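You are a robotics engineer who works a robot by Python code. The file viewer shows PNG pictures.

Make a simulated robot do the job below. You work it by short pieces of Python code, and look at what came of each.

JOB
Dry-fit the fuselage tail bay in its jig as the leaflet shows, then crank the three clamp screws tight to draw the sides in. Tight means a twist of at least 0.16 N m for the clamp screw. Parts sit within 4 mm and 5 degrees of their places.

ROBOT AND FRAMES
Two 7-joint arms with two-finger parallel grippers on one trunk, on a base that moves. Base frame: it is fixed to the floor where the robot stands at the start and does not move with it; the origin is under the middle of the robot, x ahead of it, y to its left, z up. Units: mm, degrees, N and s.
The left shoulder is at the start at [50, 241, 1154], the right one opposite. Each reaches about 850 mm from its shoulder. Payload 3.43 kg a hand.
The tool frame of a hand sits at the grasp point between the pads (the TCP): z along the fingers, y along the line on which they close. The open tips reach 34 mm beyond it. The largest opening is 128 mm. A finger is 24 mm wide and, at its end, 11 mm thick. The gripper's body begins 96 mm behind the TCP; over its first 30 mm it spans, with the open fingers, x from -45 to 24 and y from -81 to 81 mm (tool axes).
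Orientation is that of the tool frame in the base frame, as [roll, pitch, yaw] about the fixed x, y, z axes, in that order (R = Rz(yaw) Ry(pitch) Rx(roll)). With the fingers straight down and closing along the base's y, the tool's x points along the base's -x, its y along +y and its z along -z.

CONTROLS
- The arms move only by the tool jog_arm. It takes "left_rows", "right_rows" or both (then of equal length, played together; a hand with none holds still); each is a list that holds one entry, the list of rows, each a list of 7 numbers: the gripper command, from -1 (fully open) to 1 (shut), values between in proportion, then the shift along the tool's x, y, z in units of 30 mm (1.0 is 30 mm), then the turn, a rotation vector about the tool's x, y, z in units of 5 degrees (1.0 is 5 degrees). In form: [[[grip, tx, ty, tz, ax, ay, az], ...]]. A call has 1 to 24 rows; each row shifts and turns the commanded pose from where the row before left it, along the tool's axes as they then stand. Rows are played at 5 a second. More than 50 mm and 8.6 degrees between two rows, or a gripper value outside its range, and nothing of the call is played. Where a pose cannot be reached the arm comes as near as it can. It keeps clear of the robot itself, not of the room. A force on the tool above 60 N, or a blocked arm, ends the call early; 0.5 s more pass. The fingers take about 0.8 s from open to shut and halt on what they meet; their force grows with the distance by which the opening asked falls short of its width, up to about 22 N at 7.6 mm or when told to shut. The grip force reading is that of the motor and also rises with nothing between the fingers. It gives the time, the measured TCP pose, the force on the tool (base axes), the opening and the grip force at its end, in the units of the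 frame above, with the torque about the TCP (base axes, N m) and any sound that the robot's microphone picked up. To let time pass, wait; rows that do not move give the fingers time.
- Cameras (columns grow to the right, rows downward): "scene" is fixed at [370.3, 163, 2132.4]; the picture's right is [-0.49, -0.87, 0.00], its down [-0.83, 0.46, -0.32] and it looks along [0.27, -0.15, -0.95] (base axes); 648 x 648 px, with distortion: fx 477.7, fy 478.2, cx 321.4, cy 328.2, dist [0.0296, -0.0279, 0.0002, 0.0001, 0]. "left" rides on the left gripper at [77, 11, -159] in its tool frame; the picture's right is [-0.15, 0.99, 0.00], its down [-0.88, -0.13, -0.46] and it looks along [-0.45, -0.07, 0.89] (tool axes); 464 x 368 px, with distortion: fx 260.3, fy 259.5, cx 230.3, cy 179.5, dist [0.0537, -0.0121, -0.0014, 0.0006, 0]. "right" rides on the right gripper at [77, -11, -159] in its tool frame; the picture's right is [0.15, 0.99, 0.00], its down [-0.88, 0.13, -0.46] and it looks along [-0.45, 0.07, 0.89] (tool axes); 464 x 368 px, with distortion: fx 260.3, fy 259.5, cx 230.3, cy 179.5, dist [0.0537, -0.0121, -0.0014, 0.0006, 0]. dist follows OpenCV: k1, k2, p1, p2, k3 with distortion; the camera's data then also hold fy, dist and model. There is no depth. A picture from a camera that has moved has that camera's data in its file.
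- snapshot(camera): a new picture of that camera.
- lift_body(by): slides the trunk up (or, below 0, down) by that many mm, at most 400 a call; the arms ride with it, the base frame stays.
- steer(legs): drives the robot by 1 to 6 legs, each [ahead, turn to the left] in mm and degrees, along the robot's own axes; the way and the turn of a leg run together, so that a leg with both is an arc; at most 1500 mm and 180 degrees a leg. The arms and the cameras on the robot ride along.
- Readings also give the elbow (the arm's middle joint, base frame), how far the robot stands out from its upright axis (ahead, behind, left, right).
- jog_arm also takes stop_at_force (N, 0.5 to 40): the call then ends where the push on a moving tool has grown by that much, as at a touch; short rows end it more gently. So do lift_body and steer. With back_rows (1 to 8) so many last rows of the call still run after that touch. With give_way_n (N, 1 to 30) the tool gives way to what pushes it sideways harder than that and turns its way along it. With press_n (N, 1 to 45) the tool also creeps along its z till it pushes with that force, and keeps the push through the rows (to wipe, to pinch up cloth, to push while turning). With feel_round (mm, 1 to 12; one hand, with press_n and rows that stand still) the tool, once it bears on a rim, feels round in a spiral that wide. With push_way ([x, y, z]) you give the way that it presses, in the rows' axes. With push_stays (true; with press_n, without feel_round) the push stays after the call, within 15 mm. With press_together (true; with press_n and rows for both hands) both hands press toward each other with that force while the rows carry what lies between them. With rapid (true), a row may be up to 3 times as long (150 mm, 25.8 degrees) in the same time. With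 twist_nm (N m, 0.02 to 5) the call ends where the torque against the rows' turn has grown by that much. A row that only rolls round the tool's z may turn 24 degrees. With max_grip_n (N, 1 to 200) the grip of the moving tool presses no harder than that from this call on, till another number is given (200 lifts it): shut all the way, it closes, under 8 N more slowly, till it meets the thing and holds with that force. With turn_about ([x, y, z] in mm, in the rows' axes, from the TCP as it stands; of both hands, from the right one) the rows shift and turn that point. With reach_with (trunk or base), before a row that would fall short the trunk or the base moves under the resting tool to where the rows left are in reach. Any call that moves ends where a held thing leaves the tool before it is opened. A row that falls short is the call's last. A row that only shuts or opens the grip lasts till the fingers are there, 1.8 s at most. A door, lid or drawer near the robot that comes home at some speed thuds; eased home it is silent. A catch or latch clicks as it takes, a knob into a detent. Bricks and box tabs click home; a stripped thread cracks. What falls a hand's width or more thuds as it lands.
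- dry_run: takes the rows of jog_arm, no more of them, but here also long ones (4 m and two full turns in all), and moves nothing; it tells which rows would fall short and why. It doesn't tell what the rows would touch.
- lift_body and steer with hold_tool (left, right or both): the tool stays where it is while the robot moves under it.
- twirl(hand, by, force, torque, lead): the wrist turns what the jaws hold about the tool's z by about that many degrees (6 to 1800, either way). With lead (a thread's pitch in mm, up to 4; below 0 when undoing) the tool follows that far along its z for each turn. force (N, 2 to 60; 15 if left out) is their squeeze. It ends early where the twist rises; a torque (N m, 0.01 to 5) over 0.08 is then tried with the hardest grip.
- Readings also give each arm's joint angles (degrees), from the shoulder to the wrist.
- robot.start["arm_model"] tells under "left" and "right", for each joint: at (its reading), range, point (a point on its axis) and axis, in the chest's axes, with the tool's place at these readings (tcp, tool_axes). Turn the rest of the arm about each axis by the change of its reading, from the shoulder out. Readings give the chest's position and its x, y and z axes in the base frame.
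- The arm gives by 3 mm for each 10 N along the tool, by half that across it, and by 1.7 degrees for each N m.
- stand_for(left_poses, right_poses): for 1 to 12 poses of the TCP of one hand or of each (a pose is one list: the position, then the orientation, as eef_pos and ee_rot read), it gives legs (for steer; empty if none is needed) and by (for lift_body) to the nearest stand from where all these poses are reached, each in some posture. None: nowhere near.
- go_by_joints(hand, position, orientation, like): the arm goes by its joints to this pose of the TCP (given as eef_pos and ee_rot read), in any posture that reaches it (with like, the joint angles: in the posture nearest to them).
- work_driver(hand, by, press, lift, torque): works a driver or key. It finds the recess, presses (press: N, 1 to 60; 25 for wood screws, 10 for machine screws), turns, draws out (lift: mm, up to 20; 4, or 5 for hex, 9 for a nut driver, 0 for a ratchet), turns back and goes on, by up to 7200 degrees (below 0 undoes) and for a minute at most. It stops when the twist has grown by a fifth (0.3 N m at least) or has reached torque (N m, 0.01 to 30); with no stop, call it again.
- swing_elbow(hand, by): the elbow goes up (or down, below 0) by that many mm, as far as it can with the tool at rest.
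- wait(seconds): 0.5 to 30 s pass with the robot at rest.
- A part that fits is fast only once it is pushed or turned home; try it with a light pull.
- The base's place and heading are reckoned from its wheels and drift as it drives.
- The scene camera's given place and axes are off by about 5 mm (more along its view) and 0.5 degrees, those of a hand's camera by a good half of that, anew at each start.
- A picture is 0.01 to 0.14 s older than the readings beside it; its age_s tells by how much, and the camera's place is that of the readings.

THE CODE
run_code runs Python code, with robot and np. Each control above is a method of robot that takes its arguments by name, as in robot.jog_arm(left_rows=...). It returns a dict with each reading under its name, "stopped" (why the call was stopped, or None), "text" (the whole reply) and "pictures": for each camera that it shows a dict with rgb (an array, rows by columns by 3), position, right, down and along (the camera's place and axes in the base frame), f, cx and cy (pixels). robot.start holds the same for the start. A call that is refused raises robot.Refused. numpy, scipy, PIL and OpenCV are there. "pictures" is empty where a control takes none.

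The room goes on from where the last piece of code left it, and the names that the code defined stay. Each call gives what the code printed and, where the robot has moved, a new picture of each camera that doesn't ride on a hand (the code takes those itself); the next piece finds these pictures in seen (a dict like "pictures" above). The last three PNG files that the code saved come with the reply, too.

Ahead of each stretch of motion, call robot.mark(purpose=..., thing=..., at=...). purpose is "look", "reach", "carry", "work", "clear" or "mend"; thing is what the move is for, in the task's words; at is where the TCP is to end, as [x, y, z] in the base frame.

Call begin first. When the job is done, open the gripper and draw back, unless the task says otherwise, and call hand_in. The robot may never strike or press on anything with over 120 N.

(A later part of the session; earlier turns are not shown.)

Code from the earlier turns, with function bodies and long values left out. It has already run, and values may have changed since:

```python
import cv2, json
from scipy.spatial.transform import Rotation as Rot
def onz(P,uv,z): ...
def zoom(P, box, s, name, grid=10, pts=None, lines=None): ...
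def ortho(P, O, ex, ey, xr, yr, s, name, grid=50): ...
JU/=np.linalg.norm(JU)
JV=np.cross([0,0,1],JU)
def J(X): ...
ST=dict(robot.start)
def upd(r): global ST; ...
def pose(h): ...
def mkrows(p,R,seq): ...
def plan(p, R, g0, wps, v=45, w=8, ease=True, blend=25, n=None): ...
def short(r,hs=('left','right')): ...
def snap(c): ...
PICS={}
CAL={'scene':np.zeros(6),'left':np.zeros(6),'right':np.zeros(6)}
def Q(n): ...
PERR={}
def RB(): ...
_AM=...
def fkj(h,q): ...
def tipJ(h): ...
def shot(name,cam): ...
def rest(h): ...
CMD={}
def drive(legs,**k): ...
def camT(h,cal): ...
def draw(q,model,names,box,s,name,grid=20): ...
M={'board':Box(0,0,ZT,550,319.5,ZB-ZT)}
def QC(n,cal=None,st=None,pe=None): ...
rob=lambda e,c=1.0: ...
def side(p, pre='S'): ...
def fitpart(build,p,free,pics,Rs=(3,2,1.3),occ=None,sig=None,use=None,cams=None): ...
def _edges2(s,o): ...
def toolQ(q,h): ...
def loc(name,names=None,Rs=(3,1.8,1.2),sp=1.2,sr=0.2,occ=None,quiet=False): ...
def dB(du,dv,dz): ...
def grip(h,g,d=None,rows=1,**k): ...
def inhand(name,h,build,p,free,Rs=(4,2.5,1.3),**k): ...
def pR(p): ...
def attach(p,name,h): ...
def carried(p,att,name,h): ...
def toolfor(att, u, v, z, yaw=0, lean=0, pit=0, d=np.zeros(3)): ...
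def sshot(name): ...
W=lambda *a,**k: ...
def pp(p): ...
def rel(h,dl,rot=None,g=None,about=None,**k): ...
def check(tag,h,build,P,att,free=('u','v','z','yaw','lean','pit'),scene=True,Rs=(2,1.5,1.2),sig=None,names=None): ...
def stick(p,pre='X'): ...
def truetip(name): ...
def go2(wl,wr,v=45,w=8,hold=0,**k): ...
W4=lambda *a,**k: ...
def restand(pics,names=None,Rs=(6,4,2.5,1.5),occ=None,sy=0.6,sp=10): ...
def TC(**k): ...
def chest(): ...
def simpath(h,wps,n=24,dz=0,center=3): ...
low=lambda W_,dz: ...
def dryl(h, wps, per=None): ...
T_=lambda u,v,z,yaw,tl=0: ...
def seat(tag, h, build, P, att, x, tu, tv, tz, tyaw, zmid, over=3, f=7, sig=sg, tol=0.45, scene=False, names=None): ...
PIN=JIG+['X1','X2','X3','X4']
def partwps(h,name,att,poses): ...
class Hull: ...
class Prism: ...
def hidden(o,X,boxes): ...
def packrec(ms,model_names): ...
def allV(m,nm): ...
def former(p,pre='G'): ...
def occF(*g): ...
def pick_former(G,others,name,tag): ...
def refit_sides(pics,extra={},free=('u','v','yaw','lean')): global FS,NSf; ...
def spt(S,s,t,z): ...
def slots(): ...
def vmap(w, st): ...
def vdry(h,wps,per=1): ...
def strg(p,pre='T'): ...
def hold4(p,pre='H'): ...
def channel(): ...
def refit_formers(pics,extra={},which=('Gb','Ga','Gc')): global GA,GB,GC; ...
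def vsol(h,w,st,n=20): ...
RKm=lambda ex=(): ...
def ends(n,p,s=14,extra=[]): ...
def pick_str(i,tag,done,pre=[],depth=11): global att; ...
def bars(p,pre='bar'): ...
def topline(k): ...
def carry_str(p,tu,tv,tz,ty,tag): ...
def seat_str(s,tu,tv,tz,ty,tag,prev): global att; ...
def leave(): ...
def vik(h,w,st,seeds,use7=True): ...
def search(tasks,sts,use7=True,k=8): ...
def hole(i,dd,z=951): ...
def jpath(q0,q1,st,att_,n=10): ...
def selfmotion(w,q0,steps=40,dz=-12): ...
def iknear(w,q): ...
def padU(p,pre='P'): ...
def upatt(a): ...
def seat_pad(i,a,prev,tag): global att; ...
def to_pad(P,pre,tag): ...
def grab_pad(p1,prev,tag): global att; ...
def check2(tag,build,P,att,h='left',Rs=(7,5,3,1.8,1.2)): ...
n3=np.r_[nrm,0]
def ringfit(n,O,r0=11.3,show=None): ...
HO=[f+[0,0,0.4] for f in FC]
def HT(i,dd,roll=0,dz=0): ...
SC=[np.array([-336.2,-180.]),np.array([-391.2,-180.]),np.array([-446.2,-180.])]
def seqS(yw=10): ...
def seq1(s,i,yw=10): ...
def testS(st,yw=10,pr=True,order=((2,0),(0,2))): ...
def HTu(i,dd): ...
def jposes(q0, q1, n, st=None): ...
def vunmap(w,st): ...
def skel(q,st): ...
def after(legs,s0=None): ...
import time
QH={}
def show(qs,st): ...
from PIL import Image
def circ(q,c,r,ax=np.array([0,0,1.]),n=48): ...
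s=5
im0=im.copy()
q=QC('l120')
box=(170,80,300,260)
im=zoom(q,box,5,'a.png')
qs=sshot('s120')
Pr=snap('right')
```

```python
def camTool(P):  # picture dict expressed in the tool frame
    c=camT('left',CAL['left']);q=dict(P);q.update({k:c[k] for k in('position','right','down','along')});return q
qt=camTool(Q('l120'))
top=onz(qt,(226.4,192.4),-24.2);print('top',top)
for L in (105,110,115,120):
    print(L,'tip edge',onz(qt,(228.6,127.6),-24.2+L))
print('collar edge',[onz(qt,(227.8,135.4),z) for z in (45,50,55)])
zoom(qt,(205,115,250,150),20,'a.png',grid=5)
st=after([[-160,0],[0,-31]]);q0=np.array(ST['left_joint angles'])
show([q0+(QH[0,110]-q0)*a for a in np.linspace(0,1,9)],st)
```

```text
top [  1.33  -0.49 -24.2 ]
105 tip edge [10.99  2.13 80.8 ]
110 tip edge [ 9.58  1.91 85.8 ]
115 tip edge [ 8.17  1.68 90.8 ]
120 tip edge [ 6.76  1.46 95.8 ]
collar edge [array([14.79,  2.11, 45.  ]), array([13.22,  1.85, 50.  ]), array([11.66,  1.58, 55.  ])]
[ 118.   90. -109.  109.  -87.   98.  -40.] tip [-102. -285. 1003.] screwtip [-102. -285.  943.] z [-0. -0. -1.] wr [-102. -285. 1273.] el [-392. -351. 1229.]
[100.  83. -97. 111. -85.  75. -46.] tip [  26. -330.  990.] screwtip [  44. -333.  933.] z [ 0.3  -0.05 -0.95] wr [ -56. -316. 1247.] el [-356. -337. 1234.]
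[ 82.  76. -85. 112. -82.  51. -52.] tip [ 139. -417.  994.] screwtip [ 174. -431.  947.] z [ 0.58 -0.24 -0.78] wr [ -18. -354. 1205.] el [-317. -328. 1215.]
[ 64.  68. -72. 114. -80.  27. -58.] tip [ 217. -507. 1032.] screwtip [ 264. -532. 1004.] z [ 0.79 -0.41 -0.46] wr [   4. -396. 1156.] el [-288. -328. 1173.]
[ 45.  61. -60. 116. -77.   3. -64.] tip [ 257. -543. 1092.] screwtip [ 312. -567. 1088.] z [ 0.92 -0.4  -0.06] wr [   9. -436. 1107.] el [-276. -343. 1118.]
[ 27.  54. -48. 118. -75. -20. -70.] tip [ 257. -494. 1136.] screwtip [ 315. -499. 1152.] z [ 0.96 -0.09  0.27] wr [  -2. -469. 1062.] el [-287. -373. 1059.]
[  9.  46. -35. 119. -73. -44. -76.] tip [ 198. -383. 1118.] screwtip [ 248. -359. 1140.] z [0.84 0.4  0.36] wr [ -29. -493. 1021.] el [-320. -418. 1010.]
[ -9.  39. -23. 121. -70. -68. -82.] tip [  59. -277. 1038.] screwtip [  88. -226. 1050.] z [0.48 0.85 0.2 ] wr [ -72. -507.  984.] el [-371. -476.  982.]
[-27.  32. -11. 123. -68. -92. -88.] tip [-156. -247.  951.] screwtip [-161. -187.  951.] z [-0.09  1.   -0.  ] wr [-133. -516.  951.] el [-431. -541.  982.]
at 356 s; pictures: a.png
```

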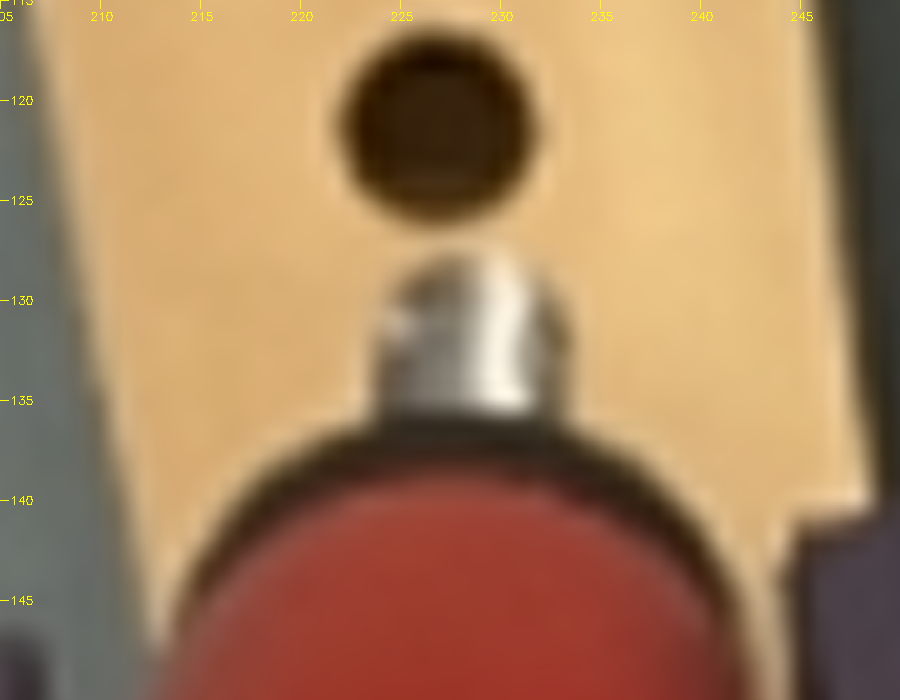

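```python
from scipy.optimize import minimize
from scipy.interpolate import CubicSpline
def mkF(st):
    c,CA=chest();ub,vb,hb=RB();dR=Rot.from_euler('z',st[2]-hb,degrees=True).as_matrix();Mj=np.array([JU,JV,[0,0,1]])
    A=dR@Mj@CA.T;b=np.array([st[0],st[1],st[3]])+dR@(J(c)-[ub,vb,0]);return A,b
def qpath(x,q0,q1,n=16):
    Q_=np.array([q0,q0+(q1-q0)/3+x[:7],q0+(q1-q0)*2/3+x[7:],q1]);return CubicSpline([0,1/3,2/3,1],Q_,bc_type='natural')(np.linspace(0,1,n+1))
def evalpath(qs,A,b,st):
    rg=_AM['left'][5];cost=0;pen=0;prev=None;L=0;ang=0
    hd=np.radians(st[2]);fw=np.array([np.cos(hd),np.sin(hd)]);lf=np.array([-np.sin(hd),np.cos(hd)])
    for k,q in enumerate(qs):
        P,Ro,pts,_=fkj('left',q);tp=A@P+b;R_=A@Ro;stp=tp+96*R_[:,2];wr=A@pts[5]+b
        for X,mg in((stp,30),(tp,45),(tp-110*R_[:,2],95),(tp+R_@[90,11,-159],40)):
            dj=np.hypot(max(-140+0.087*(X[0]+166)*0-X[1]+0.087*(X[0]+166),0),max(X[2]-1067,0))
            dt=np.hypot(max(-256-X[1],0),max(X[2]-876,0))
            pen+=max(mg-dj,0)**2+max(mg-dt,0)**2
        w=wr[:2]-st[:2];cl=np.hypot(max(w@fw-165,0),max(abs(w@lf)-190,0));pen+=max(120-cl,0)**2
        pen+=(np.maximum(15-np.minimum(q-rg[:,0],rg[:,1]-q),0)**2).sum()+max(q[3]-128,0)**2
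        if prev is not None:
            dl=np.linalg.norm(tp-prev[0]);da=np.degrees(np.arccos(np.clip((np.trace(R_@prev[1].T)-1)/2,-1,1)));L+=dl;ang+=da
            cost+=(dl/45)**2+(da/8)**2+0.25*(np.linalg.norm(q-prev[2])/10)**2
        prev=(tp,R_,q)
    return cost+0.02*pen,L,ang,pen
A_,b_=mkF(st);FL={};t0=time.time()
for i in range(3):
    q1=QH[i,110]
    S=minimize(lambda x:evalpath(qpath(x*10,q0,q1,12),A_,b_,st)[0],np.zeros(14),method='BFGS',options=dict(maxiter=30,gtol=0.02))
    FL[i]=S.x*10;qs=qpath(FL[i],q0,q1,12);print('hole',i,np.round(evalpath(qs,A_,b_,st)),time.time()-t0);show(qs,st)
```

```text
hole 0 [ 60. 284. 155. 120.] 6.086208343505859
[ 118.   90. -109.  109.  -87.   98.  -40.] tip [-102. -285. 1003.] screwtip [-102. -285.  943.] z [-0. -0. -1.] wr [-102. -285. 1273.] el [-392. -351. 1229.]
[ 105.   96. -102.  111.  -85.   83.  -41.] tip [ -81. -289.  973.] screwtip [ -70. -292.  914.] z [ 0.19 -0.05 -0.98] wr [-133. -277. 1238.] el [-420. -365. 1219.]
[ 92. 102. -95. 112. -83.  67. -42.] tip [ -66. -282.  959.] screwtip [ -44. -284.  903.] z [ 0.37 -0.03 -0.93] wr [-166. -274. 1210.] el [-446. -382. 1224.]
[ 77. 106. -87. 114. -79.  49. -42.] tip [ -53. -268.  957.] screwtip [ -22. -266.  906.] z [ 0.52  0.03 -0.85] wr [-194. -277. 1187.] el [-464. -396. 1243.]
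[ 59. 109. -80. 116. -74.  28. -43.] tip [ -36. -252.  961.] screwtip [   3. -245.  916.] z [ 0.65  0.12 -0.75] wr [-212. -284. 1164.] el [-466. -402. 1273.]
[ 39. 110. -72. 117. -68.   4. -45.] tip [ -19. -236.  962.] screwtip [  26. -222.  925.] z [ 0.75  0.23 -0.62] wr [-221. -297. 1130.] el [-449. -395. 1300.]
[ 19. 109. -65. 118. -61. -21. -47.] tip [ -12. -221.  954.] screwtip [  36. -199.  925.] z [ 0.8   0.36 -0.48] wr [-227. -319. 1085.] el [-420. -378. 1308.]
[  0. 104. -57. 120. -55. -45. -50.] tip [ -23. -212.  938.] screwtip [  24. -181.  916.] z [ 0.78  0.52 -0.36] wr [-233. -353. 1034.] el [-397. -359. 1286.]
[-15.  96. -48. 120. -51. -64. -55.] tip [ -47. -216.  921.] screwtip [  -5. -176.  907.] z [ 0.7   0.67 -0.24] wr [-236. -397.  987.] el [-394. -352. 1239.]
[-24.  83. -40. 121. -52. -77. -62.] tip [ -67. -229.  916.] screwtip [ -32. -181.  908.] z [ 0.59  0.8  -0.14] wr [-225. -444.  954.] el [-412. -365. 1177.]
[-28.  68. -30. 122. -55. -85. -70.] tip [ -84. -239.  925.] screwtip [ -59. -185.  922.] z [ 0.42  0.9  -0.05] wr [-198. -483.  939.] el [-434. -403. 1108.]
[-28.  50. -20. 122. -61. -89. -78.] tip [-109. -242.  942.] screwtip [ -97. -183.  942.] z [0.2  0.98 0.  ] wr [-163. -507.  941.] el [-444. -463. 1039.]
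[-27.  32. -11. 123. -68. -92. -88.] tip [-156. -247.  951.] screwtip [-161. -187.  951.] z [-0.09  1.   -0.  ] wr [-133. -516.  951.] el [-431. -541.  982.]
hole 1 [ 55. 254. 159.   0.] 11.85539698600769
[ 118.   90. -109.  109.  -87.   98.  -40.] tip [-102. -285. 1003.] screwtip [-102. -285.  943.] z [-0. -0. -1.] wr [-102. -285. 1273.] el [-392. -351. 1229.]
[ 107.   95. -104.  108.  -84.   83.  -42.] tip [ -74. -281.  974.] screwtip [ -61. -284.  915.] z [ 0.21 -0.05 -0.98] wr [-130. -267. 1238.] el [-414. -362. 1220.]
[ 96.  99. -98. 108. -81.  66. -44.] tip [ -52. -266.  960.] screwtip [ -28. -268.  905.] z [ 0.4  -0.04 -0.92] wr [-159. -256. 1207.] el [-435. -374. 1221.]
[ 83. 102. -93. 108. -77.  49. -47.] tip [ -31. -245.  958.] screwtip [   3. -243.  908.] z [ 0.56  0.03 -0.83] wr [-183. -253. 1181.] el [-449. -384. 1232.]
[ 69. 104. -87. 109. -71.  29. -50.] tip [  -6. -227.  965.] screwtip [  36. -220.  923.] z [ 0.7   0.12 -0.7 ] wr [-195. -259. 1154.] el [-451. -387. 1247.]
[ 53. 103. -80. 111. -63.   7. -53.] tip [  21. -217.  969.] screwtip [  69. -204.  936.] z [ 0.8   0.22 -0.55] wr [-196. -276. 1119.] el [-440. -380. 1260.]
[ 37.  99. -74. 113. -55. -16. -58.] tip [  38. -209.  964.] screwtip [  88. -188.  939.] z [ 0.84  0.35 -0.41] wr [-189. -304. 1074.] el [-421. -367. 1255.]
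[ 22.  93. -66. 114. -49. -38. -63.] tip [  40. -204.  949.] screwtip [  89. -173.  932.] z [ 0.81  0.51 -0.29] wr [-179. -342. 1026.] el [-402. -355. 1228.]
[ 11.  83. -59. 115. -46. -56. -69.] tip [  33. -203.  934.] screwtip [  76. -163.  923.] z [ 0.72  0.67 -0.18] wr [-161. -384.  983.] el [-389. -354. 1176.]
[  5.  70. -50. 113. -47. -70. -76.] tip [  34. -206.  935.] screwtip [  69. -158.  931.] z [ 0.59  0.8  -0.07] wr [-126. -423.  953.] el [-377. -369. 1109.]
[  3.  55. -41. 109. -53. -79. -83.] tip [  36. -209.  948.] screwtip [  61. -154.  950.] z [0.42 0.91 0.03] wr [ -76. -454.  939.] el [-356. -405. 1038.]
[  4.  37. -32. 104. -61. -86. -90.] tip [  29. -214.  959.] screwtip [  40. -155.  963.] z [0.18 0.98 0.07] wr [ -18. -479.  941.] el [-316. -459.  975.]
[  6.  19. -23.  98. -70. -91. -97.] tip [  14. -232.  951.] screwtip [   9. -172.  951.] z [-0.09  1.   -0.  ] wr [  37. -501.  951.] el [-262. -528.  935.]
hole 2 [ 59. 378. 164.   2.] 17.719665050506592
[ 118.   90. -109.  109.  -87.   98.  -40.] tip [-102. -285. 1003.] screwtip [-102. -285.  943.] z [-0. -0. -1.] wr [-102. -285. 1273.] el [-392. -351. 1229.]
[ 107.   94. -106.  107.  -83.   80.  -43.] tip [ -59. -285.  970.] screwtip [ -45. -290.  912.] z [ 0.24 -0.08 -0.97] wr [-123. -264. 1231.] el [-408. -358. 1221.]
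[  97.   96. -102.  105.  -78.   61.  -46.] tip [ -21. -270.  954.] screwtip [   7. -274.  901.] z [ 0.46 -0.07 -0.89] wr [-144. -251. 1194.] el [-421. -366. 1221.]
[ 86.  97. -99. 104. -73.  41. -49.] tip [  17. -247.  953.] screwtip [  55. -247.  907.] z [ 0.64 -0.   -0.76] wr [-157. -247. 1160.] el [-425. -368. 1225.]
[ 75.  95. -95. 104. -66.  20. -53.] tip [  59. -229.  959.] screwtip [ 106. -224.  922.] z [ 0.79  0.09 -0.61] wr [-154. -254. 1124.] el [-415. -362. 1227.]
[ 64.  89. -92. 104. -58.  -2. -59.] tip [ 104. -225.  962.] screwtip [ 157. -213.  936.] z [ 0.88  0.2  -0.43] wr [-133. -278. 1078.] el [-391. -350. 1216.]
[ 54.  81. -88. 104. -50. -24. -66.] tip [ 140. -228.  953.] screwtip [ 194. -208.  936.] z [ 0.9   0.33 -0.28] wr [-103. -318. 1028.] el [-357. -340. 1188.]
[ 46.  71. -84. 103. -44. -44. -72.] tip [ 160. -231.  935.] screwtip [ 210. -200.  925.] z [ 0.84  0.51 -0.17] wr [ -68. -367.  982.] el [-320. -340. 1144.]
[ 40.  59. -78.  99. -41. -61. -77.] tip [ 172. -229.  923.] screwtip [ 216. -188.  917.] z [ 0.73  0.68 -0.1 ] wr [ -24. -413.  950.] el [-281. -353. 1094.]
[ 37.  47. -71.  91. -41. -73. -80.] tip [ 184. -219.  932.] screwtip [ 218. -169.  931.] z [ 0.56  0.83 -0.02] wr [  33. -442.  937.] el [-238. -379. 1050.]
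[ 37.  34. -62.  80. -45. -82. -82.] tip [ 191. -204.  951.] screwtip [ 212. -148.  953.] z [0.35 0.94 0.04] wr [  97. -457.  939.] el [-190. -415. 1019.]
[ 39.  21. -52.  66. -51. -88. -83.] tip [ 190. -199.  961.] screwtip [ 197. -140.  964.] z [0.12 0.99 0.05] wr [ 157. -467.  948.] el [-138. -457. 1004.]
[ 41.   8. -42.  52. -58. -93. -83.] tip [ 184. -217.  951.] screwtip [ 179. -157.  951.] z [-0.09  1.   -0.  ] wr [ 207. -486.  951.] el [ -88. -507. 1005.]
at 356 s; pictures: none, as the robot has not moved
```

```python
def posesQ(qs):
    c,CA=chest();out=[]
    for q in qs:
        P,Ro,pts,_=fkj('left',q);out.append((c+CA.T@P,Rot.from_matrix(CA.T@Ro)))
    return out
def rawdry(ws):
    p,R=pose('left');return robot.dry_run(left_rows=[mkrows(p,R,[(w[0],w[1],1.0) for w in ws])])['text']
for i in range(3):
    ws=posesQ(qpath(FL[i],q0,QH[i,110],20)[1:])
    ex=[vmap(HTu(i,60),st),vmap(HT(i,40,roll=280),st),vmap(HT(i,25,roll=20),st)]
    print(i,rawdry(ws+ex))
```

```text
0 left hand would fall short: row 23 (row 23: joint 6, 7 at its end (1 is at the shoulder); short by 10.0 mm and 76.0 degrees; another posture of the arm reaches the last pose; with reach_with the robot looks for a place from which the rows are in reach)
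1 left hand would fall short: row 23 (row 23: joint 3, 7 at its end (1 is at the shoulder); short by 9.0 mm and 55.0 degrees; another posture of the arm reaches the last pose; with reach_with the robot looks for a place from which the rows are in reach)
2 left hand would fall short: row 23 (row 23: joint 3, 7 at its end (1 is at the shoulder); short by 12.0 mm and 73.0 degrees; another posture of the arm reaches the last pose; with reach_with the robot looks for a place from which the rows are in reach)
at 356 s; pictures: scene
```

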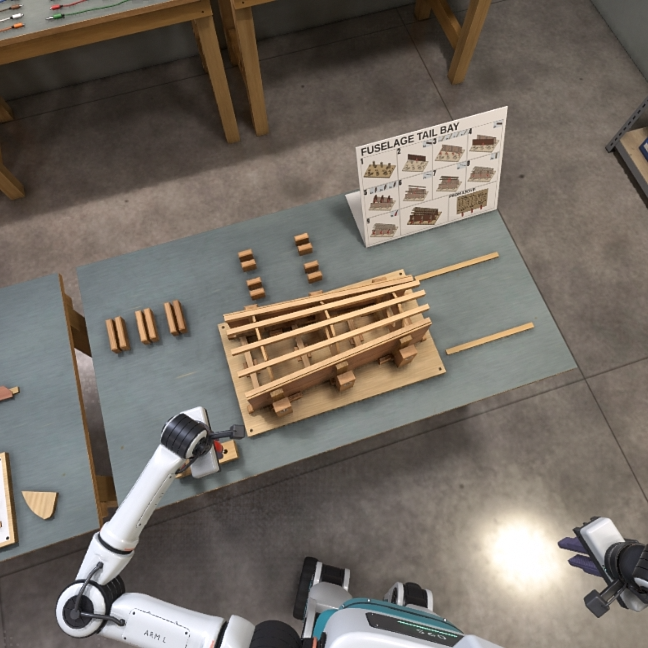

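```python
t0=time.time();FL2={};QE={}
for i in range(3):
  for roll in (-60,):
    w=HT(i,95,roll=roll);sd=QH[i,110].copy();sd[6]=150
    s_,q1,_=vik('left',w,st,[sd],False);QE[i]=q1
    S=minimize(lambda x:evalpath(qpath(x*10,q0,q1,12),A_,b_,st)[0],FL[i]/10,method='BFGS',options=dict(maxiter=30,gtol=0.02))
    FL2[i]=S.x*10;qs=qpath(FL2[i],q0,q1,12);print('hole',i,np.round(evalpath(qs,A_,b_,st)),time.time()-t0);show(qs,st)
    ws=posesQ(qpath(FL2[i],q0,q1,20)[1:])
    ex=[vmap(HT(i,62,roll=-60),st),vmap(HT(i,50,roll=40),st),vmap(HT(i,40,roll=140),st),vmap(HT(i,25,roll=240),st)]
    print(i,rawdry(ws+ex))
```

```text
hole 0 [164. 487. 309.   0.] 3.45821475982666
[ 118.   90. -109.  109.  -87.   98.  -40.] tip [-102. -285. 1003.] screwtip [-102. -285.  943.] z [-0. -0. -1.] wr [-102. -285. 1273.] el [-392. -351. 1229.]
[ 101.   94. -100.  114.  -83.   78.  -22.] tip [ -46. -323.  971.] screwtip [ -31. -328.  913.] z [ 0.25 -0.09 -0.96] wr [-113. -300. 1231.] el [-408. -358. 1223.]
[ 85.  96. -91. 118. -80.  57.  -3.] tip [   2. -353.  962.] screwtip [  30. -361.  910.] z [ 0.47 -0.14 -0.87] wr [-126. -316. 1197.] el [-421. -366. 1228.]
[ 68.  97. -82. 121. -78.  35.  15.] tip [  46. -366.  967.] screwtip [  86. -374.  923.] z [ 0.67 -0.13 -0.73] wr [-135. -331. 1165.] el [-425. -368. 1237.]
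[ 50.  96. -74. 122. -79.  12.  34.] tip [  85. -363.  978.] screwtip [ 135. -367.  945.] z [ 0.83 -0.07 -0.55] wr [-139. -343. 1127.] el [-416. -363. 1241.]
[ 33.  93. -66. 120. -82. -12.  51.] tip [ 113. -352.  989.] screwtip [ 170. -351.  970.] z [ 0.95  0.01 -0.32] wr [-142. -355. 1076.] el [-401. -355. 1228.]
[ 16.  87. -58. 117. -87. -35.  68.] tip [ 117. -341. 1001.] screwtip [ 176. -334.  997.] z [ 0.99  0.12 -0.06] wr [-150. -374. 1016.] el [-391. -352. 1195.]
[  0.  78. -50. 114. -91. -56.  84.] tip [  92. -329. 1011.] screwtip [ 148. -313. 1022.] z [0.94 0.27 0.19] wr [-163. -403.  959.] el [-392. -362. 1148.]
[-12.  68. -41. 111. -93. -71.  98.] tip [  45. -312. 1015.] screwtip [  93. -284. 1037.] z [0.8  0.47 0.36] wr [-171. -440.  917.] el [-406. -389. 1098.]
[-20.  56. -31. 112. -91. -78. 112.] tip [  -5. -289. 1012.] screwtip [  30. -248. 1037.] z [0.59 0.69 0.41] wr [-165. -476.  901.] el [-421. -432. 1051.]
[-24.  44. -21. 114. -87. -80. 124.] tip [ -54. -263. 1000.] screwtip [ -33. -211. 1021.] z [0.35 0.87 0.35] wr [-148. -498.  907.] el [-430. -486. 1010.]
[-27.  30. -10. 118. -81. -78. 136.] tip [-103. -242.  980.] screwtip [ -96. -184.  991.] z [0.11 0.97 0.19] wr [-134. -505.  928.] el [-427. -547.  977.]
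[-28.  16.   2. 122. -74. -74. 147.] tip [-158. -232.  951.] screwtip [-163. -172.  951.] z [-0.09  1.   -0.  ] wr [-134. -501.  951.] el [-413. -613.  955.]
0 every row is in reach
hole 1 [157. 425. 308.   0.] 6.946417808532715
[ 118.   90. -109.  109.  -87.   98.  -40.] tip [-102. -285. 1003.] screwtip [-102. -285.  943.] z [-0. -0. -1.] wr [-102. -285. 1273.] el [-392. -351. 1229.]
[ 104.   93. -101.  113.  -82.   79.  -22.] tip [ -44. -321.  979.] screwtip [ -29. -326.  921.] z [ 0.25 -0.09 -0.96] wr [-112. -297. 1240.] el [-406. -357. 1224.]
[ 91.  95. -94. 117. -79.  60.  -4.] tip [   8. -348.  977.] screwtip [  37. -356.  925.] z [ 0.48 -0.14 -0.87] wr [-121. -310. 1211.] el [-416. -363. 1225.]
[ 77.  96. -86. 119. -76.  40.  14.] tip [  58. -359.  986.] screwtip [  99. -367.  943.] z [ 0.68 -0.14 -0.72] wr [-125. -321. 1182.] el [-418. -364. 1231.]
[ 62.  94. -79. 119. -76.  18.  31.] tip [ 104. -356.  999.] screwtip [ 154. -361.  967.] z [ 0.84 -0.09 -0.54] wr [-122. -331. 1145.] el [-408. -359. 1231.]
[ 47.  89. -73. 117. -78.  -5.  48.] tip [ 142. -344. 1008.] screwtip [ 199. -344.  989.] z [ 0.95 -0.   -0.31] wr [-114. -342. 1093.] el [-389. -350. 1214.]
[ 32.  81. -67. 113. -81. -28.  64.] tip [ 160. -331. 1015.] screwtip [ 219. -324. 1011.] z [ 0.99  0.11 -0.06] wr [-107. -361. 1031.] el [-370. -346. 1177.]
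[ 20.  72. -60. 108. -85. -48.  79.] tip [ 152. -317. 1020.] screwtip [ 208. -301. 1031.] z [0.94 0.27 0.19] wr [-102. -391.  969.] el [-357. -356. 1124.]
[ 10.  61. -53. 104. -87. -64.  93.] tip [ 124. -300. 1024.] screwtip [ 172. -272. 1046.] z [0.8  0.47 0.37] wr [ -92. -426.  923.] el [-351. -381. 1068.]
[  5.  49. -44. 101. -87. -74. 106.] tip [  92. -276. 1025.] screwtip [ 127. -235. 1052.] z [0.58 0.68 0.45] wr [ -66. -458.  903.] el [-341. -418. 1017.]
[  3.  37. -34.  99. -84. -79. 118.] tip [  62. -249. 1017.] screwtip [  82. -198. 1041.] z [0.34 0.85 0.4 ] wr [ -29. -479.  908.] el [-322. -462.  974.]
[  3.  25. -24.  98. -81. -81. 130.] tip [  35. -227.  994.] screwtip [  41. -169. 1009.] z [0.1  0.96 0.25] wr [   8. -487.  928.] el [-291. -511.  943.]
[  4.  12. -13.  97. -76. -81. 141.] tip [  12. -218.  951.] screwtip [   7. -158.  951.] z [-0.09  1.   -0.  ] wr [  36. -486.  951.] el [-254. -562.  925.]
1 every row is in reach
hole 2 [158. 464. 307.   0.] 11.11548137664795
[ 118.   90. -109.  109.  -87.   98.  -40.] tip [-102. -285. 1003.] screwtip [-102. -285.  943.] z [-0. -0. -1.] wr [-102. -285. 1273.] el [-392. -351. 1229.]
[ 106.   92. -102.  112.  -82.   80.  -22.] tip [ -38. -320.  984.] screwtip [ -22. -326.  926.] z [ 0.26 -0.1  -0.96] wr [-107. -294. 1244.] el [-401. -355. 1225.]
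[ 93.  93. -95. 114. -77.  60.  -4.] tip [  22. -345.  985.] screwtip [  51. -354.  933.] z [ 0.49 -0.15 -0.86] wr [-111. -303. 1216.] el [-406. -357. 1225.]
[ 81.  92. -89. 115. -74.  40.  13.] tip [  80. -355.  997.] screwtip [ 121. -365.  955.] z [ 0.69 -0.16 -0.7 ] wr [-107. -312. 1187.] el [-402. -355. 1226.]
[ 68.  88. -83. 114. -73.  19.  30.] tip [ 138. -349. 1010.] screwtip [ 189. -356.  979.] z [ 0.85 -0.11 -0.51] wr [ -93. -320. 1148.] el [-384. -347. 1218.]
[ 56.  81. -78. 110. -76.  -3.  46.] tip [ 190. -337. 1016.] screwtip [ 248. -338.  999.] z [ 0.96 -0.02 -0.28] wr [ -70. -332. 1091.] el [-353. -338. 1191.]
[ 44.  71. -74. 103. -80. -25.  62.] tip [ 223. -326. 1018.] screwtip [ 282. -319. 1017.] z [ 0.99  0.11 -0.01] wr [ -45. -354. 1022.] el [-319. -339. 1144.]
[ 35.  59. -69.  95. -83. -45.  78.] tip [ 232. -313. 1019.] screwtip [ 288. -297. 1033.] z [0.93 0.27 0.24] wr [ -20. -386.  956.] el [-289. -357. 1087.]
[ 29.  47. -63.  87. -86. -62.  93.] tip [ 221. -292. 1021.] screwtip [ 268. -264. 1046.] z [0.78 0.47 0.41] wr [  11. -420.  909.] el [-260. -389. 1035.]
[ 28.  35. -56.  78. -85. -73. 109.] tip [ 204. -260. 1023.] screwtip [ 237. -219. 1052.] z [0.55 0.68 0.49] wr [  55. -442.  892.] el [-226. -425.  999.]
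[ 29.  25. -47.  69. -81. -79. 124.] tip [ 188. -224. 1017.] screwtip [ 206. -173. 1043.] z [0.3  0.85 0.43] wr [ 106. -452.  899.] el [-183. -460.  982.]
[ 33.  14. -38.  60. -76. -83. 139.] tip [ 179. -199.  994.] screwtip [ 184. -141. 1010.] z [0.08 0.96 0.26] wr [ 158. -459.  923.] el [-135. -493.  982.]
[ 39.   4. -28.  51. -70. -86. 155.] tip [ 182. -203.  951.] screwtip [ 177. -143.  951.] z [-0.09  1.   -0.  ] wr [ 206. -472.  951.] el [ -86. -526.  996.]
2 every row is in reach
at 356 s; pictures: scene
```

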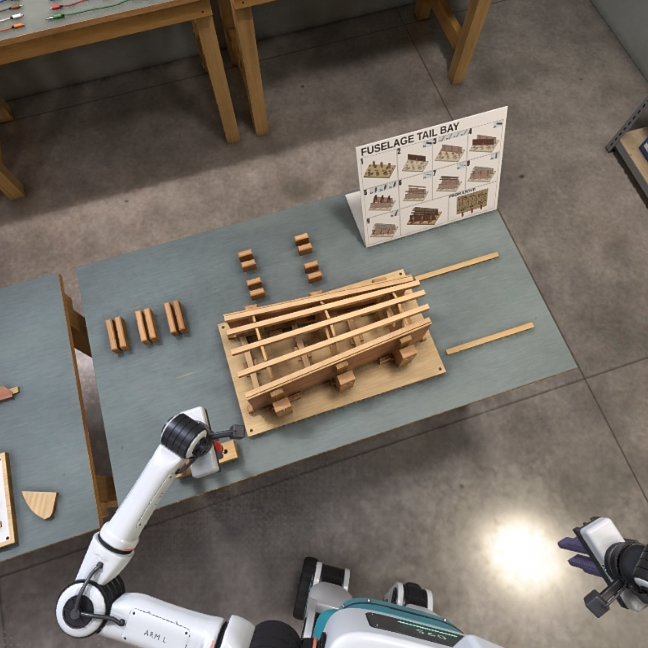

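```python
robot.mark(purpose='carry',thing='first clamp screw',at=[float(x) for x in HT(2,62,roll=-60)[0]])
r=drive([[-160,0],[0,-31]])
shot('l121','left');sshot('s121')
Image.fromarray(PICS['l121'][0]['rgb']).resize((928,736),Image.BICUBIC).save('a.png')
```

```text
t=358.8 stopped=None
 left J=[ -99.67 -276.61 1035.2 ] rot=[-179.8, -0.1, -131.1] F=[0.1, -0.6, 0.5] T=[0.02, 0.01, 0.0] w=28.2 gf=22.1 q=[117.8, 90.4, -109.2, 109.2, -87.4, 98.1, -40.3]
 right J=[ 212.78 -943.08 1162.9 ] rot=[-179.9, 0.1, 58.5] F=[-0.2, 0.6, -0.8] T=[0.05, 0.02, -0.02] w=21.8 gf=0.0 q=[111.8, 63.3, -77.7, 123.9, -62.8, 110.1, -63.6]
base [-193.7 -864.7   27.8] [-129.3, 307.4, 1226.3]
at 359 s; pictures: scene, a.png
```

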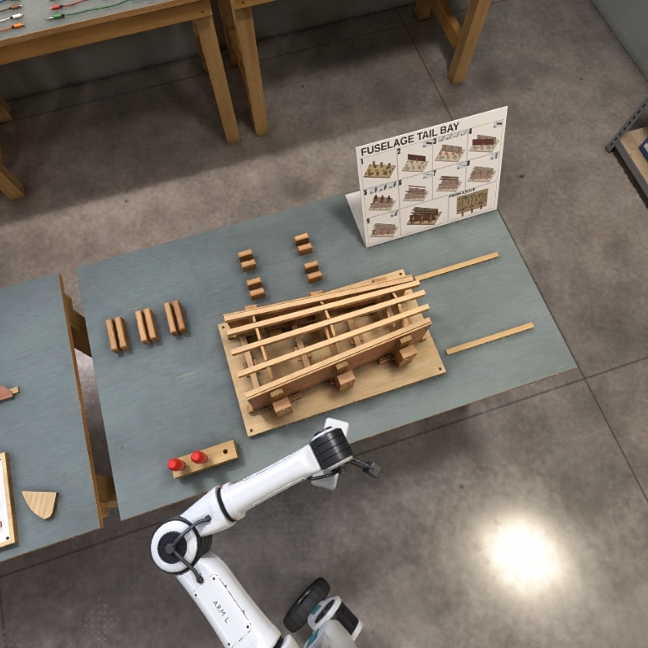

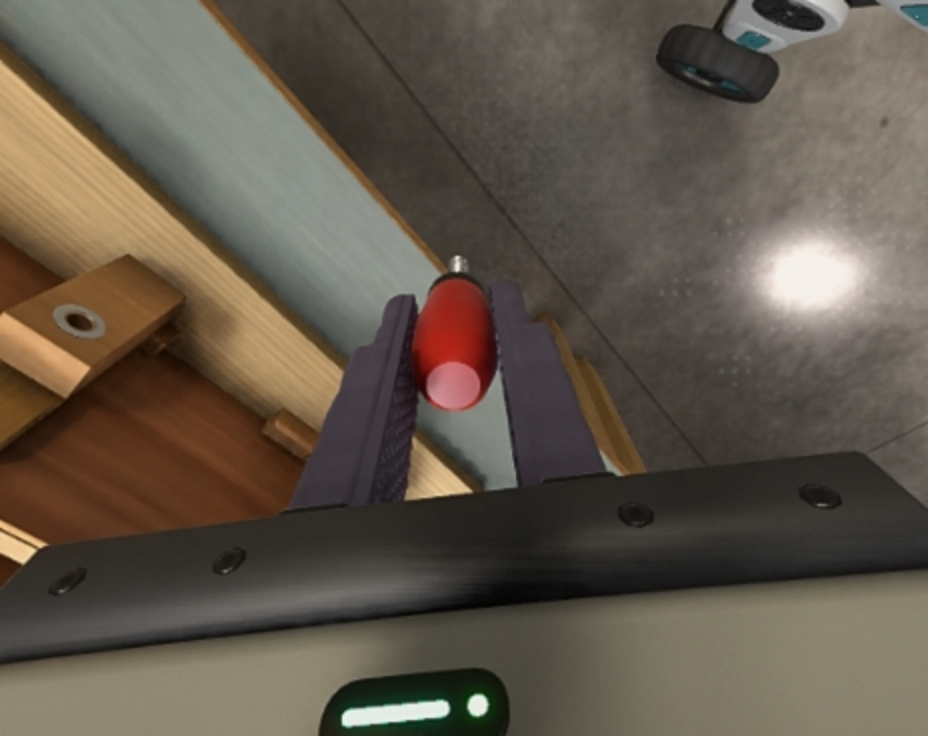

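```python
restand(['l121'],names=PIN+['Np','TN'])
d=loc('l121',names=PIN+['Np','TN'],Rs=(2.5,1.8,1.2),sp=1.5)
draw(QC('l121'),M,list(M),(0,0,300,270),3,'a.png')
st=tuple(RB())+(0,);q0=np.array(ST['left_joint angles']);A_,b_=mkF(st)
i=2;w=HT(i,100,roll=-60);sd=QH[i,110].copy();sd[6]=150
s_,q1,_=vik('left',w,st,[sd],False)
S=minimize(lambda x:evalpath(qpath(x*10,q0,q1,12),A_,b_,st)[0],FL2[i]/10,method='BFGS',options=dict(maxiter=30,gtol=0.02));xf=S.x*10
show(qpath(xf,q0,q1,12),st)
ws=posesQ(qpath(xf,q0,q1,20)[1:])
ex=[HT(i,62,roll=-60),HT(i,50,roll=40),HT(i,40,roll=140),HT(i,25,roll=250)]
print(rawdry(ws+ex))
wsf=posesQ(qpath(xf,q0,q1,60)[1:]);p,R=rest('left');seq=plan(p,R,1,wsf,w=8.2);print(len(seq))
for sq in (seq[:24],): print(rawdry(sq))
print(rawdry(seq[1::2]+ex))
```

```text
restand [-2.45 -3.89 -0.35] base [-196.1 -868.6   27.4]
l121 n 128 med 0.17 true tip [ -98.65 -281.11 1000.24] true-reckoned [-0.02  0.55 -0.55] rot [-0.01  0.02 -0.04]
[ 118.   90. -109.  109.  -87.   98.  -40.] tip [-100. -282. 1002.] screwtip [-100. -282.  942.] z [ 0.  0. -1.] wr [-100. -282. 1272.] el [-391. -346. 1228.]
[ 105.   92. -102.  112.  -82.   79.  -22.] tip [ -36. -316.  982.] screwtip [ -20. -321.  924.] z [ 0.26 -0.09 -0.96] wr [-105. -292. 1242.] el [-400. -350. 1224.]
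[ 93.  93. -95. 115. -77.  60.  -4.] tip [  24. -342.  983.] screwtip [  53. -351.  931.] z [ 0.49 -0.15 -0.86] wr [-109. -301. 1214.] el [-405. -353. 1225.]
[ 80.  92. -89. 116. -74.  40.  13.] tip [  82. -352.  995.] screwtip [ 123. -362.  953.] z [ 0.69 -0.16 -0.7 ] wr [-105. -309. 1185.] el [-400. -350. 1226.]
[ 68.  89. -83. 114. -74.  19.  30.] tip [ 139. -347. 1008.] screwtip [ 190. -354.  977.] z [ 0.85 -0.11 -0.51] wr [ -92. -317. 1146.] el [-382. -342. 1218.]
[ 55.  81. -78. 110. -76.  -4.  47.] tip [ 190. -335. 1015.] screwtip [ 248. -336.  999.] z [ 0.96 -0.02 -0.27] wr [ -70. -329. 1089.] el [-353. -334. 1192.]
[ 44.  71. -73. 104. -80. -26.  62.] tip [ 222. -323. 1018.] screwtip [ 281. -317. 1017.] z [ 0.99  0.1  -0.01] wr [ -46. -350. 1021.] el [-320. -335. 1145.]
[ 35.  60. -69.  96. -84. -46.  78.] tip [ 231. -310. 1019.] screwtip [ 287. -294. 1033.] z [0.93 0.27 0.24] wr [ -22. -382.  956.] el [-290. -352. 1088.]
[ 29.  48. -63.  87. -86. -62.  93.] tip [ 219. -289. 1021.] screwtip [ 266. -261. 1046.] z [0.78 0.47 0.42] wr [   9. -416.  909.] el [-262. -384. 1036.]
[ 27.  36. -55.  78. -85. -73. 108.] tip [ 202. -258. 1023.] screwtip [ 235. -218. 1052.] z [0.55 0.67 0.49] wr [  52. -439.  891.] el [-228. -420.  999.]
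[ 29.  25. -47.  70. -82. -80. 124.] tip [ 187. -223. 1017.] screwtip [ 205. -172. 1043.] z [0.3  0.85 0.44] wr [ 105. -452.  899.] el [-185. -456.  981.]
[ 33.  14. -37.  61. -77. -84. 139.] tip [ 178. -201.  994.] screwtip [ 183. -143. 1010.] z [0.08 0.96 0.27] wr [ 158. -461.  922.] el [-136. -491.  979.]
[ 38.   4. -28.  52. -71. -87. 154.] tip [ 183. -208.  951.] screwtip [ 178. -148.  951.] z [-0.09  1.   -0.  ] wr [ 206. -477.  951.] el [ -87. -526.  992.]
every row is in reach
39
every row is in reach
every row is in reach
at 359 s; pictures: scene, a.png
```

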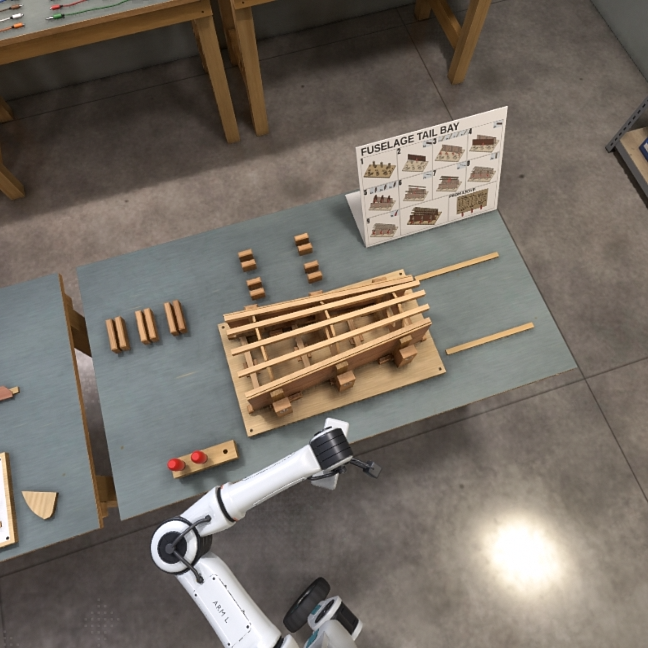

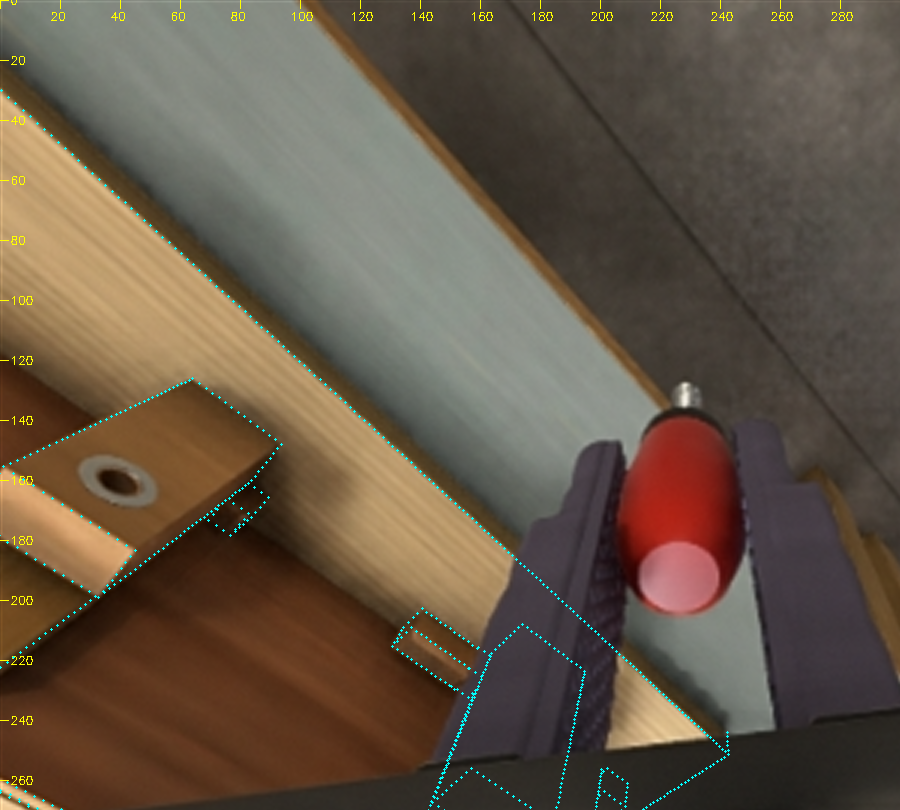

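```python
p,R=rest('left');rows=mkrows(p,R,seq)
r=upd(robot.jog_arm(left_rows=[rows[:20]]));print(short(r,('left',)),[l for l in r['text'].split('\n') if 'short' in l or 'row' in l])
if not r['stopped'] and ST['left_joint angles'][5]<5:
    r=upd(robot.jog_arm(left_rows=[rows[20:]]));print(short(r,('left',)),[l for l in r['text'].split('\n') if 'short' in l or 'row' in l])
CMD.pop('left',None)
print(tipJ('left'),ST["left joints allow a turn about the tool's z of"])
shot('l122','left');sshot('s122')
Image.fromarray(PICS['l122'][0]['rgb']).resize((928,736),Image.BICUBIC).save('a.png')
```

```text
t=363.9 stopped=None
 left J=[ 194.58 -323.17 1014.3 ] rot=[85.0, 8.3, -0.6] F=[0.4, -0.2, -1.4] T=[0.02, -0.02, 0.01] w=28.2 gf=22.0 q=[2.2, 39.9, -9.8, 100.9, -40.8, 3.8, -0.7] []
t=369.9 stopped=None
 left J=[ 185.42 -241.49  950.  ] rot=[-89.8, 30.1, -94.1] F=[-0.4, 0.8, -1.1] T=[0.02, 0.01, -0.02] w=28.2 gf=22.1 q=[34.4, -10.6, 2.7, 52.4, 78.6, 71.9, -26.9] []
[ 182.5  -207.61  950.1 ] [140.0, -200.0]
at 370 s; pictures: scene, a.png
```

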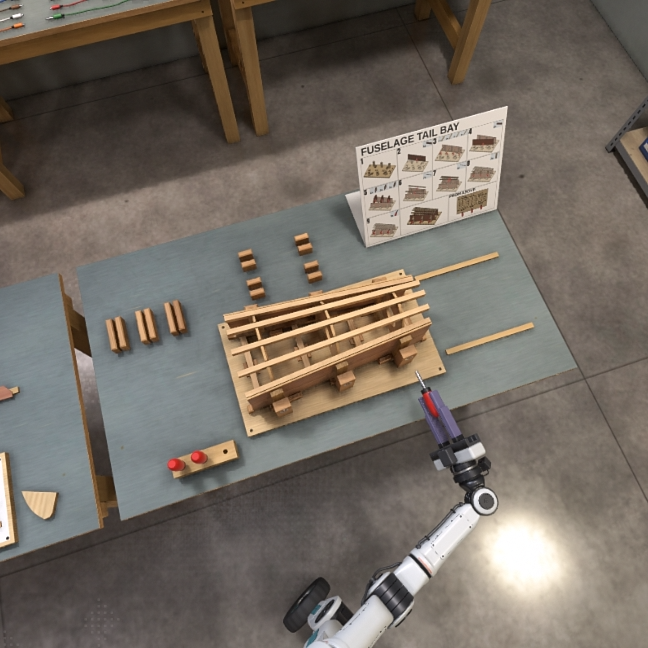

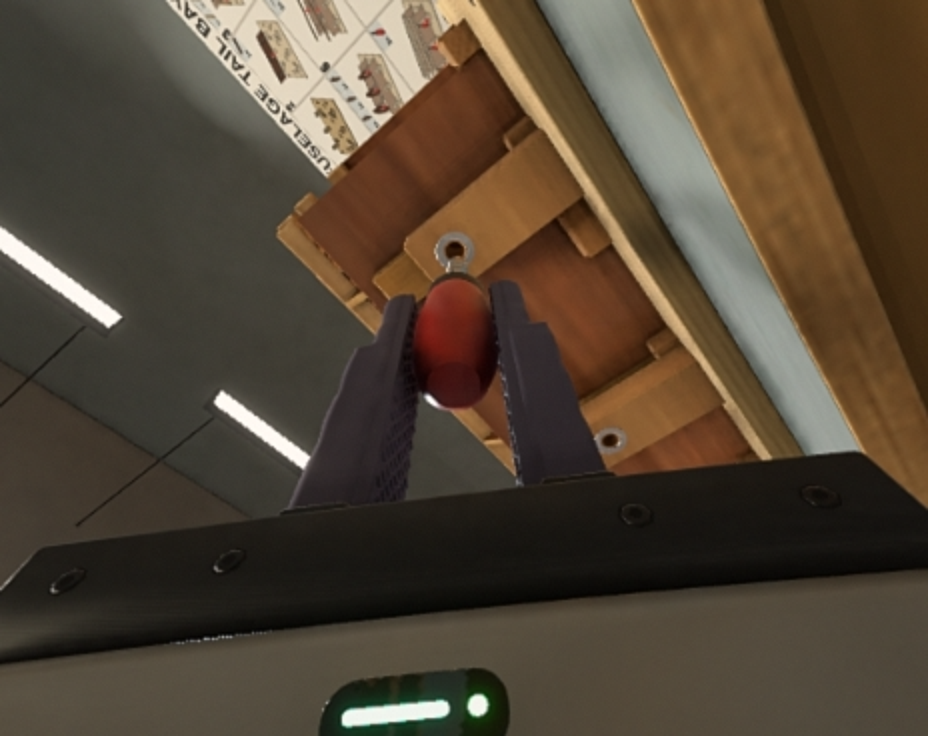

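```python
d=loc('l122',names=PIN+['Np','TN'],Rs=(7,5,3,1.8,1.2),sp=2.5)
q=QC('l122');draw(q,M,list(M),(120,0,400,250),3.5,'a.png')
for i in (1,2): print(ringfit('l122',HO[i]))
pT,RT=toolQ(q,'left')
print('tool z',RT[:,2],'n3',n3,'x',RT[:,0])
qs=QC('s122');z_=pT[2]
im=ortho(qs,pT,RT[:,2]*[1,1,0],np.cross([0,0,1],RT[:,2]),(-40,150),(-40,40),6,'b.png',grid=10)
qt=camTool(Q('l122'));im=zoom(qt,(205,108,250,150),20,'c.png',grid=5)
```

```text
l122 n 171 med 0.33 true tip [ 177.33 -208.52  949.51] true-reckoned [-5.59 -1.38 -1.44] rot [-0.22 -0.05  0.21]
(array([-5.24,  1.09]), np.float64(12.42665938063741), 21)
(array([-5.6 , -0.19]), np.float64(11.18522574458546), 40)
tool z [-0.09  1.   -0.  ] n3 [-0.09  1.    0.  ] x [ 0.86  0.08 -0.5 ]
at 370 s; pictures: a.png, b.png, c.png
```

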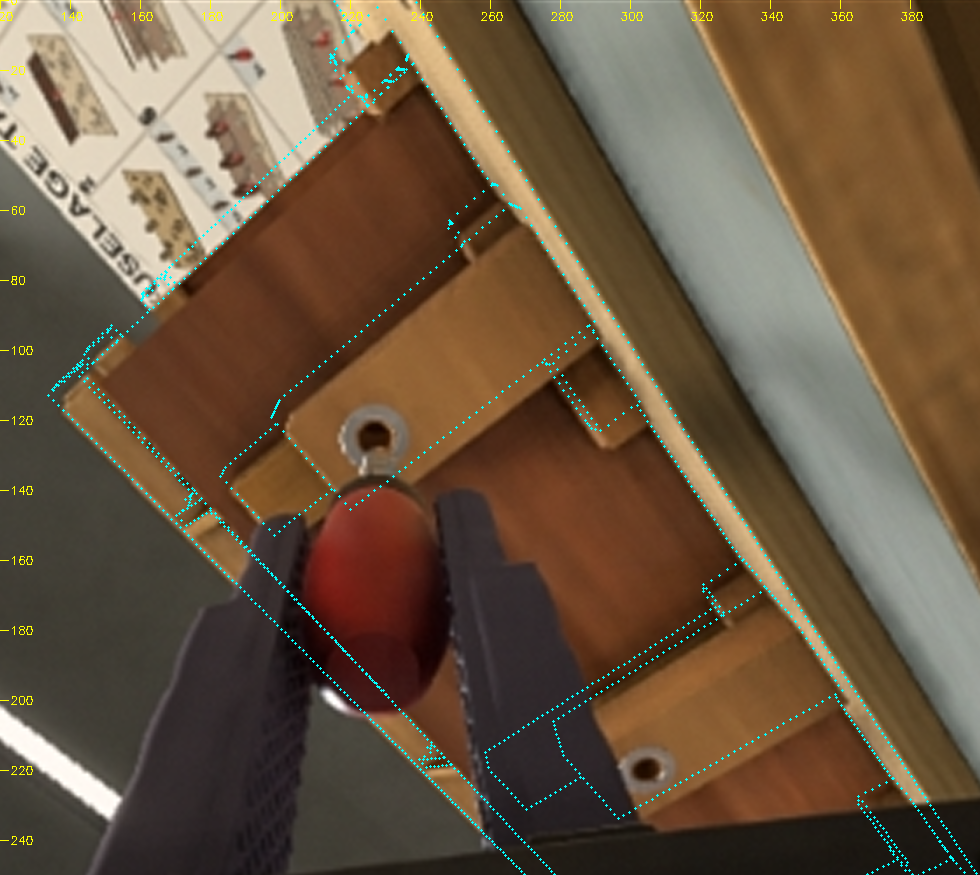

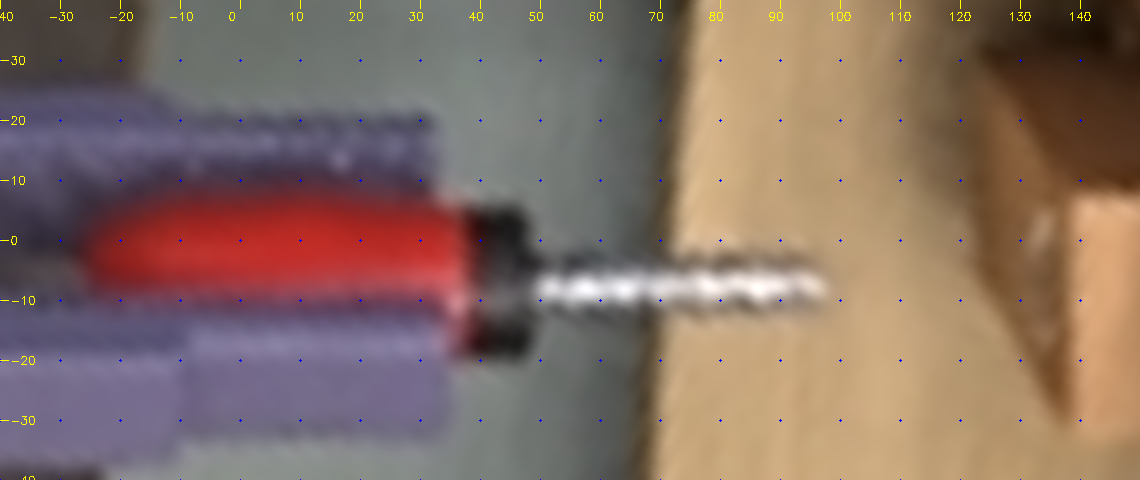

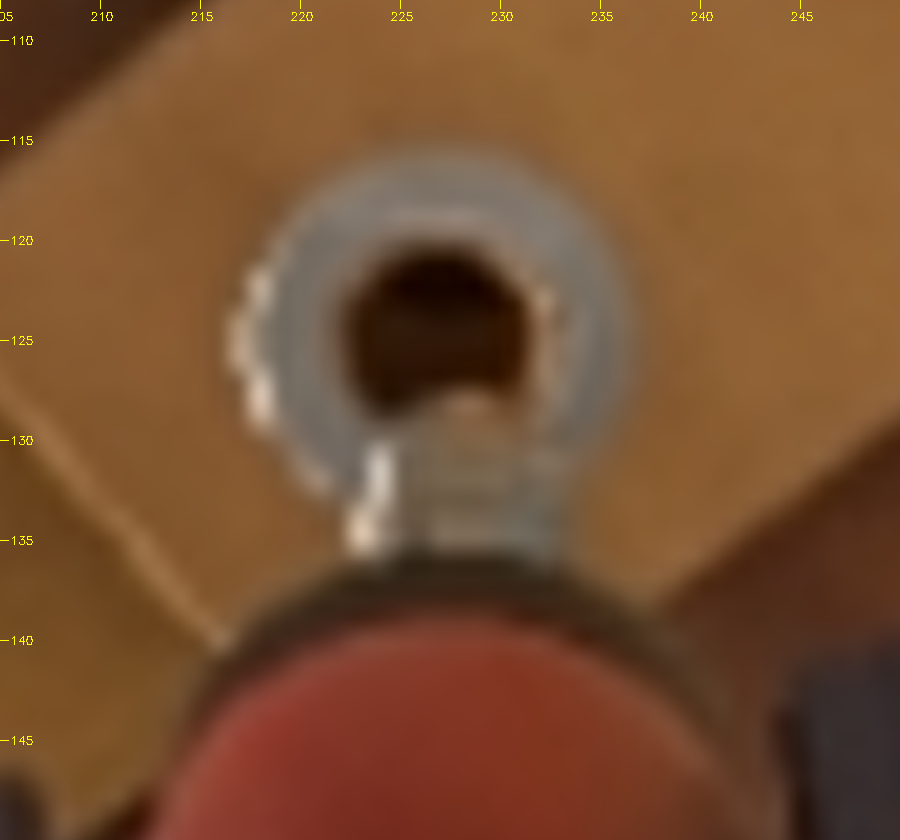

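```python
PERR.pop('l122')
for i in (1,2): print(ringfit('l122',HO[i]))
d=loc('l122',names=PIN+['Np','TN'],Rs=(2,1.5,1.2),sp=2.5)
q=QC('l122');draw(q,M,list(M),(120,0,400,250),3.5,'a.png')
for i in (1,2): print(ringfit('l122',HO[i]))
pT,RT=toolQ(q,'left');print(np.round(RT,4))
print('hole in tool',RT.T@(HO[2]-pT),'axis in tool',RT.T@n3)
qt=camTool(Q('l122'))
print('tip edge',onz(qt,(228.5,127.7),97),'top',onz(qt,(226.4,192.4),-24.2))
print('ring on z',onz(qt,(226.8,125.2),(RT.T@(HO[2]-pT))[2]))
```

```text
(array([0.69, 1.29]), np.float64(11.206448407313031), 37)
(array([0.02, 1.47]), np.float64(11.159261632893772), 41)
l122 n 156 med 0.33 true tip [ 182.39 -208.75  949.54] true-reckoned [-0.53 -1.61 -1.4 ] rot [-0.2  -0.03  0.  ]
(array([-0.91, -0.01]), np.float64(11.342784551059184), 35)
(array([-0.96,  0.04]), np.float64(11.218540510687264), 41)
[[ 0.86 -0.5  -0.09]
 [ 0.07 -0.05  1.  ]
 [-0.5  -0.86 -0.  ]]
hole in tool [ -0.47  -2.07 135.11] axis in tool [-0. -0.  1.]
tip edge [ 6.33  1.29 97.  ] top [  1.33  -0.49 -24.2 ]
ring on z [ -1.25  -1.91 135.11]
at 370 s; pictures: a.png
```

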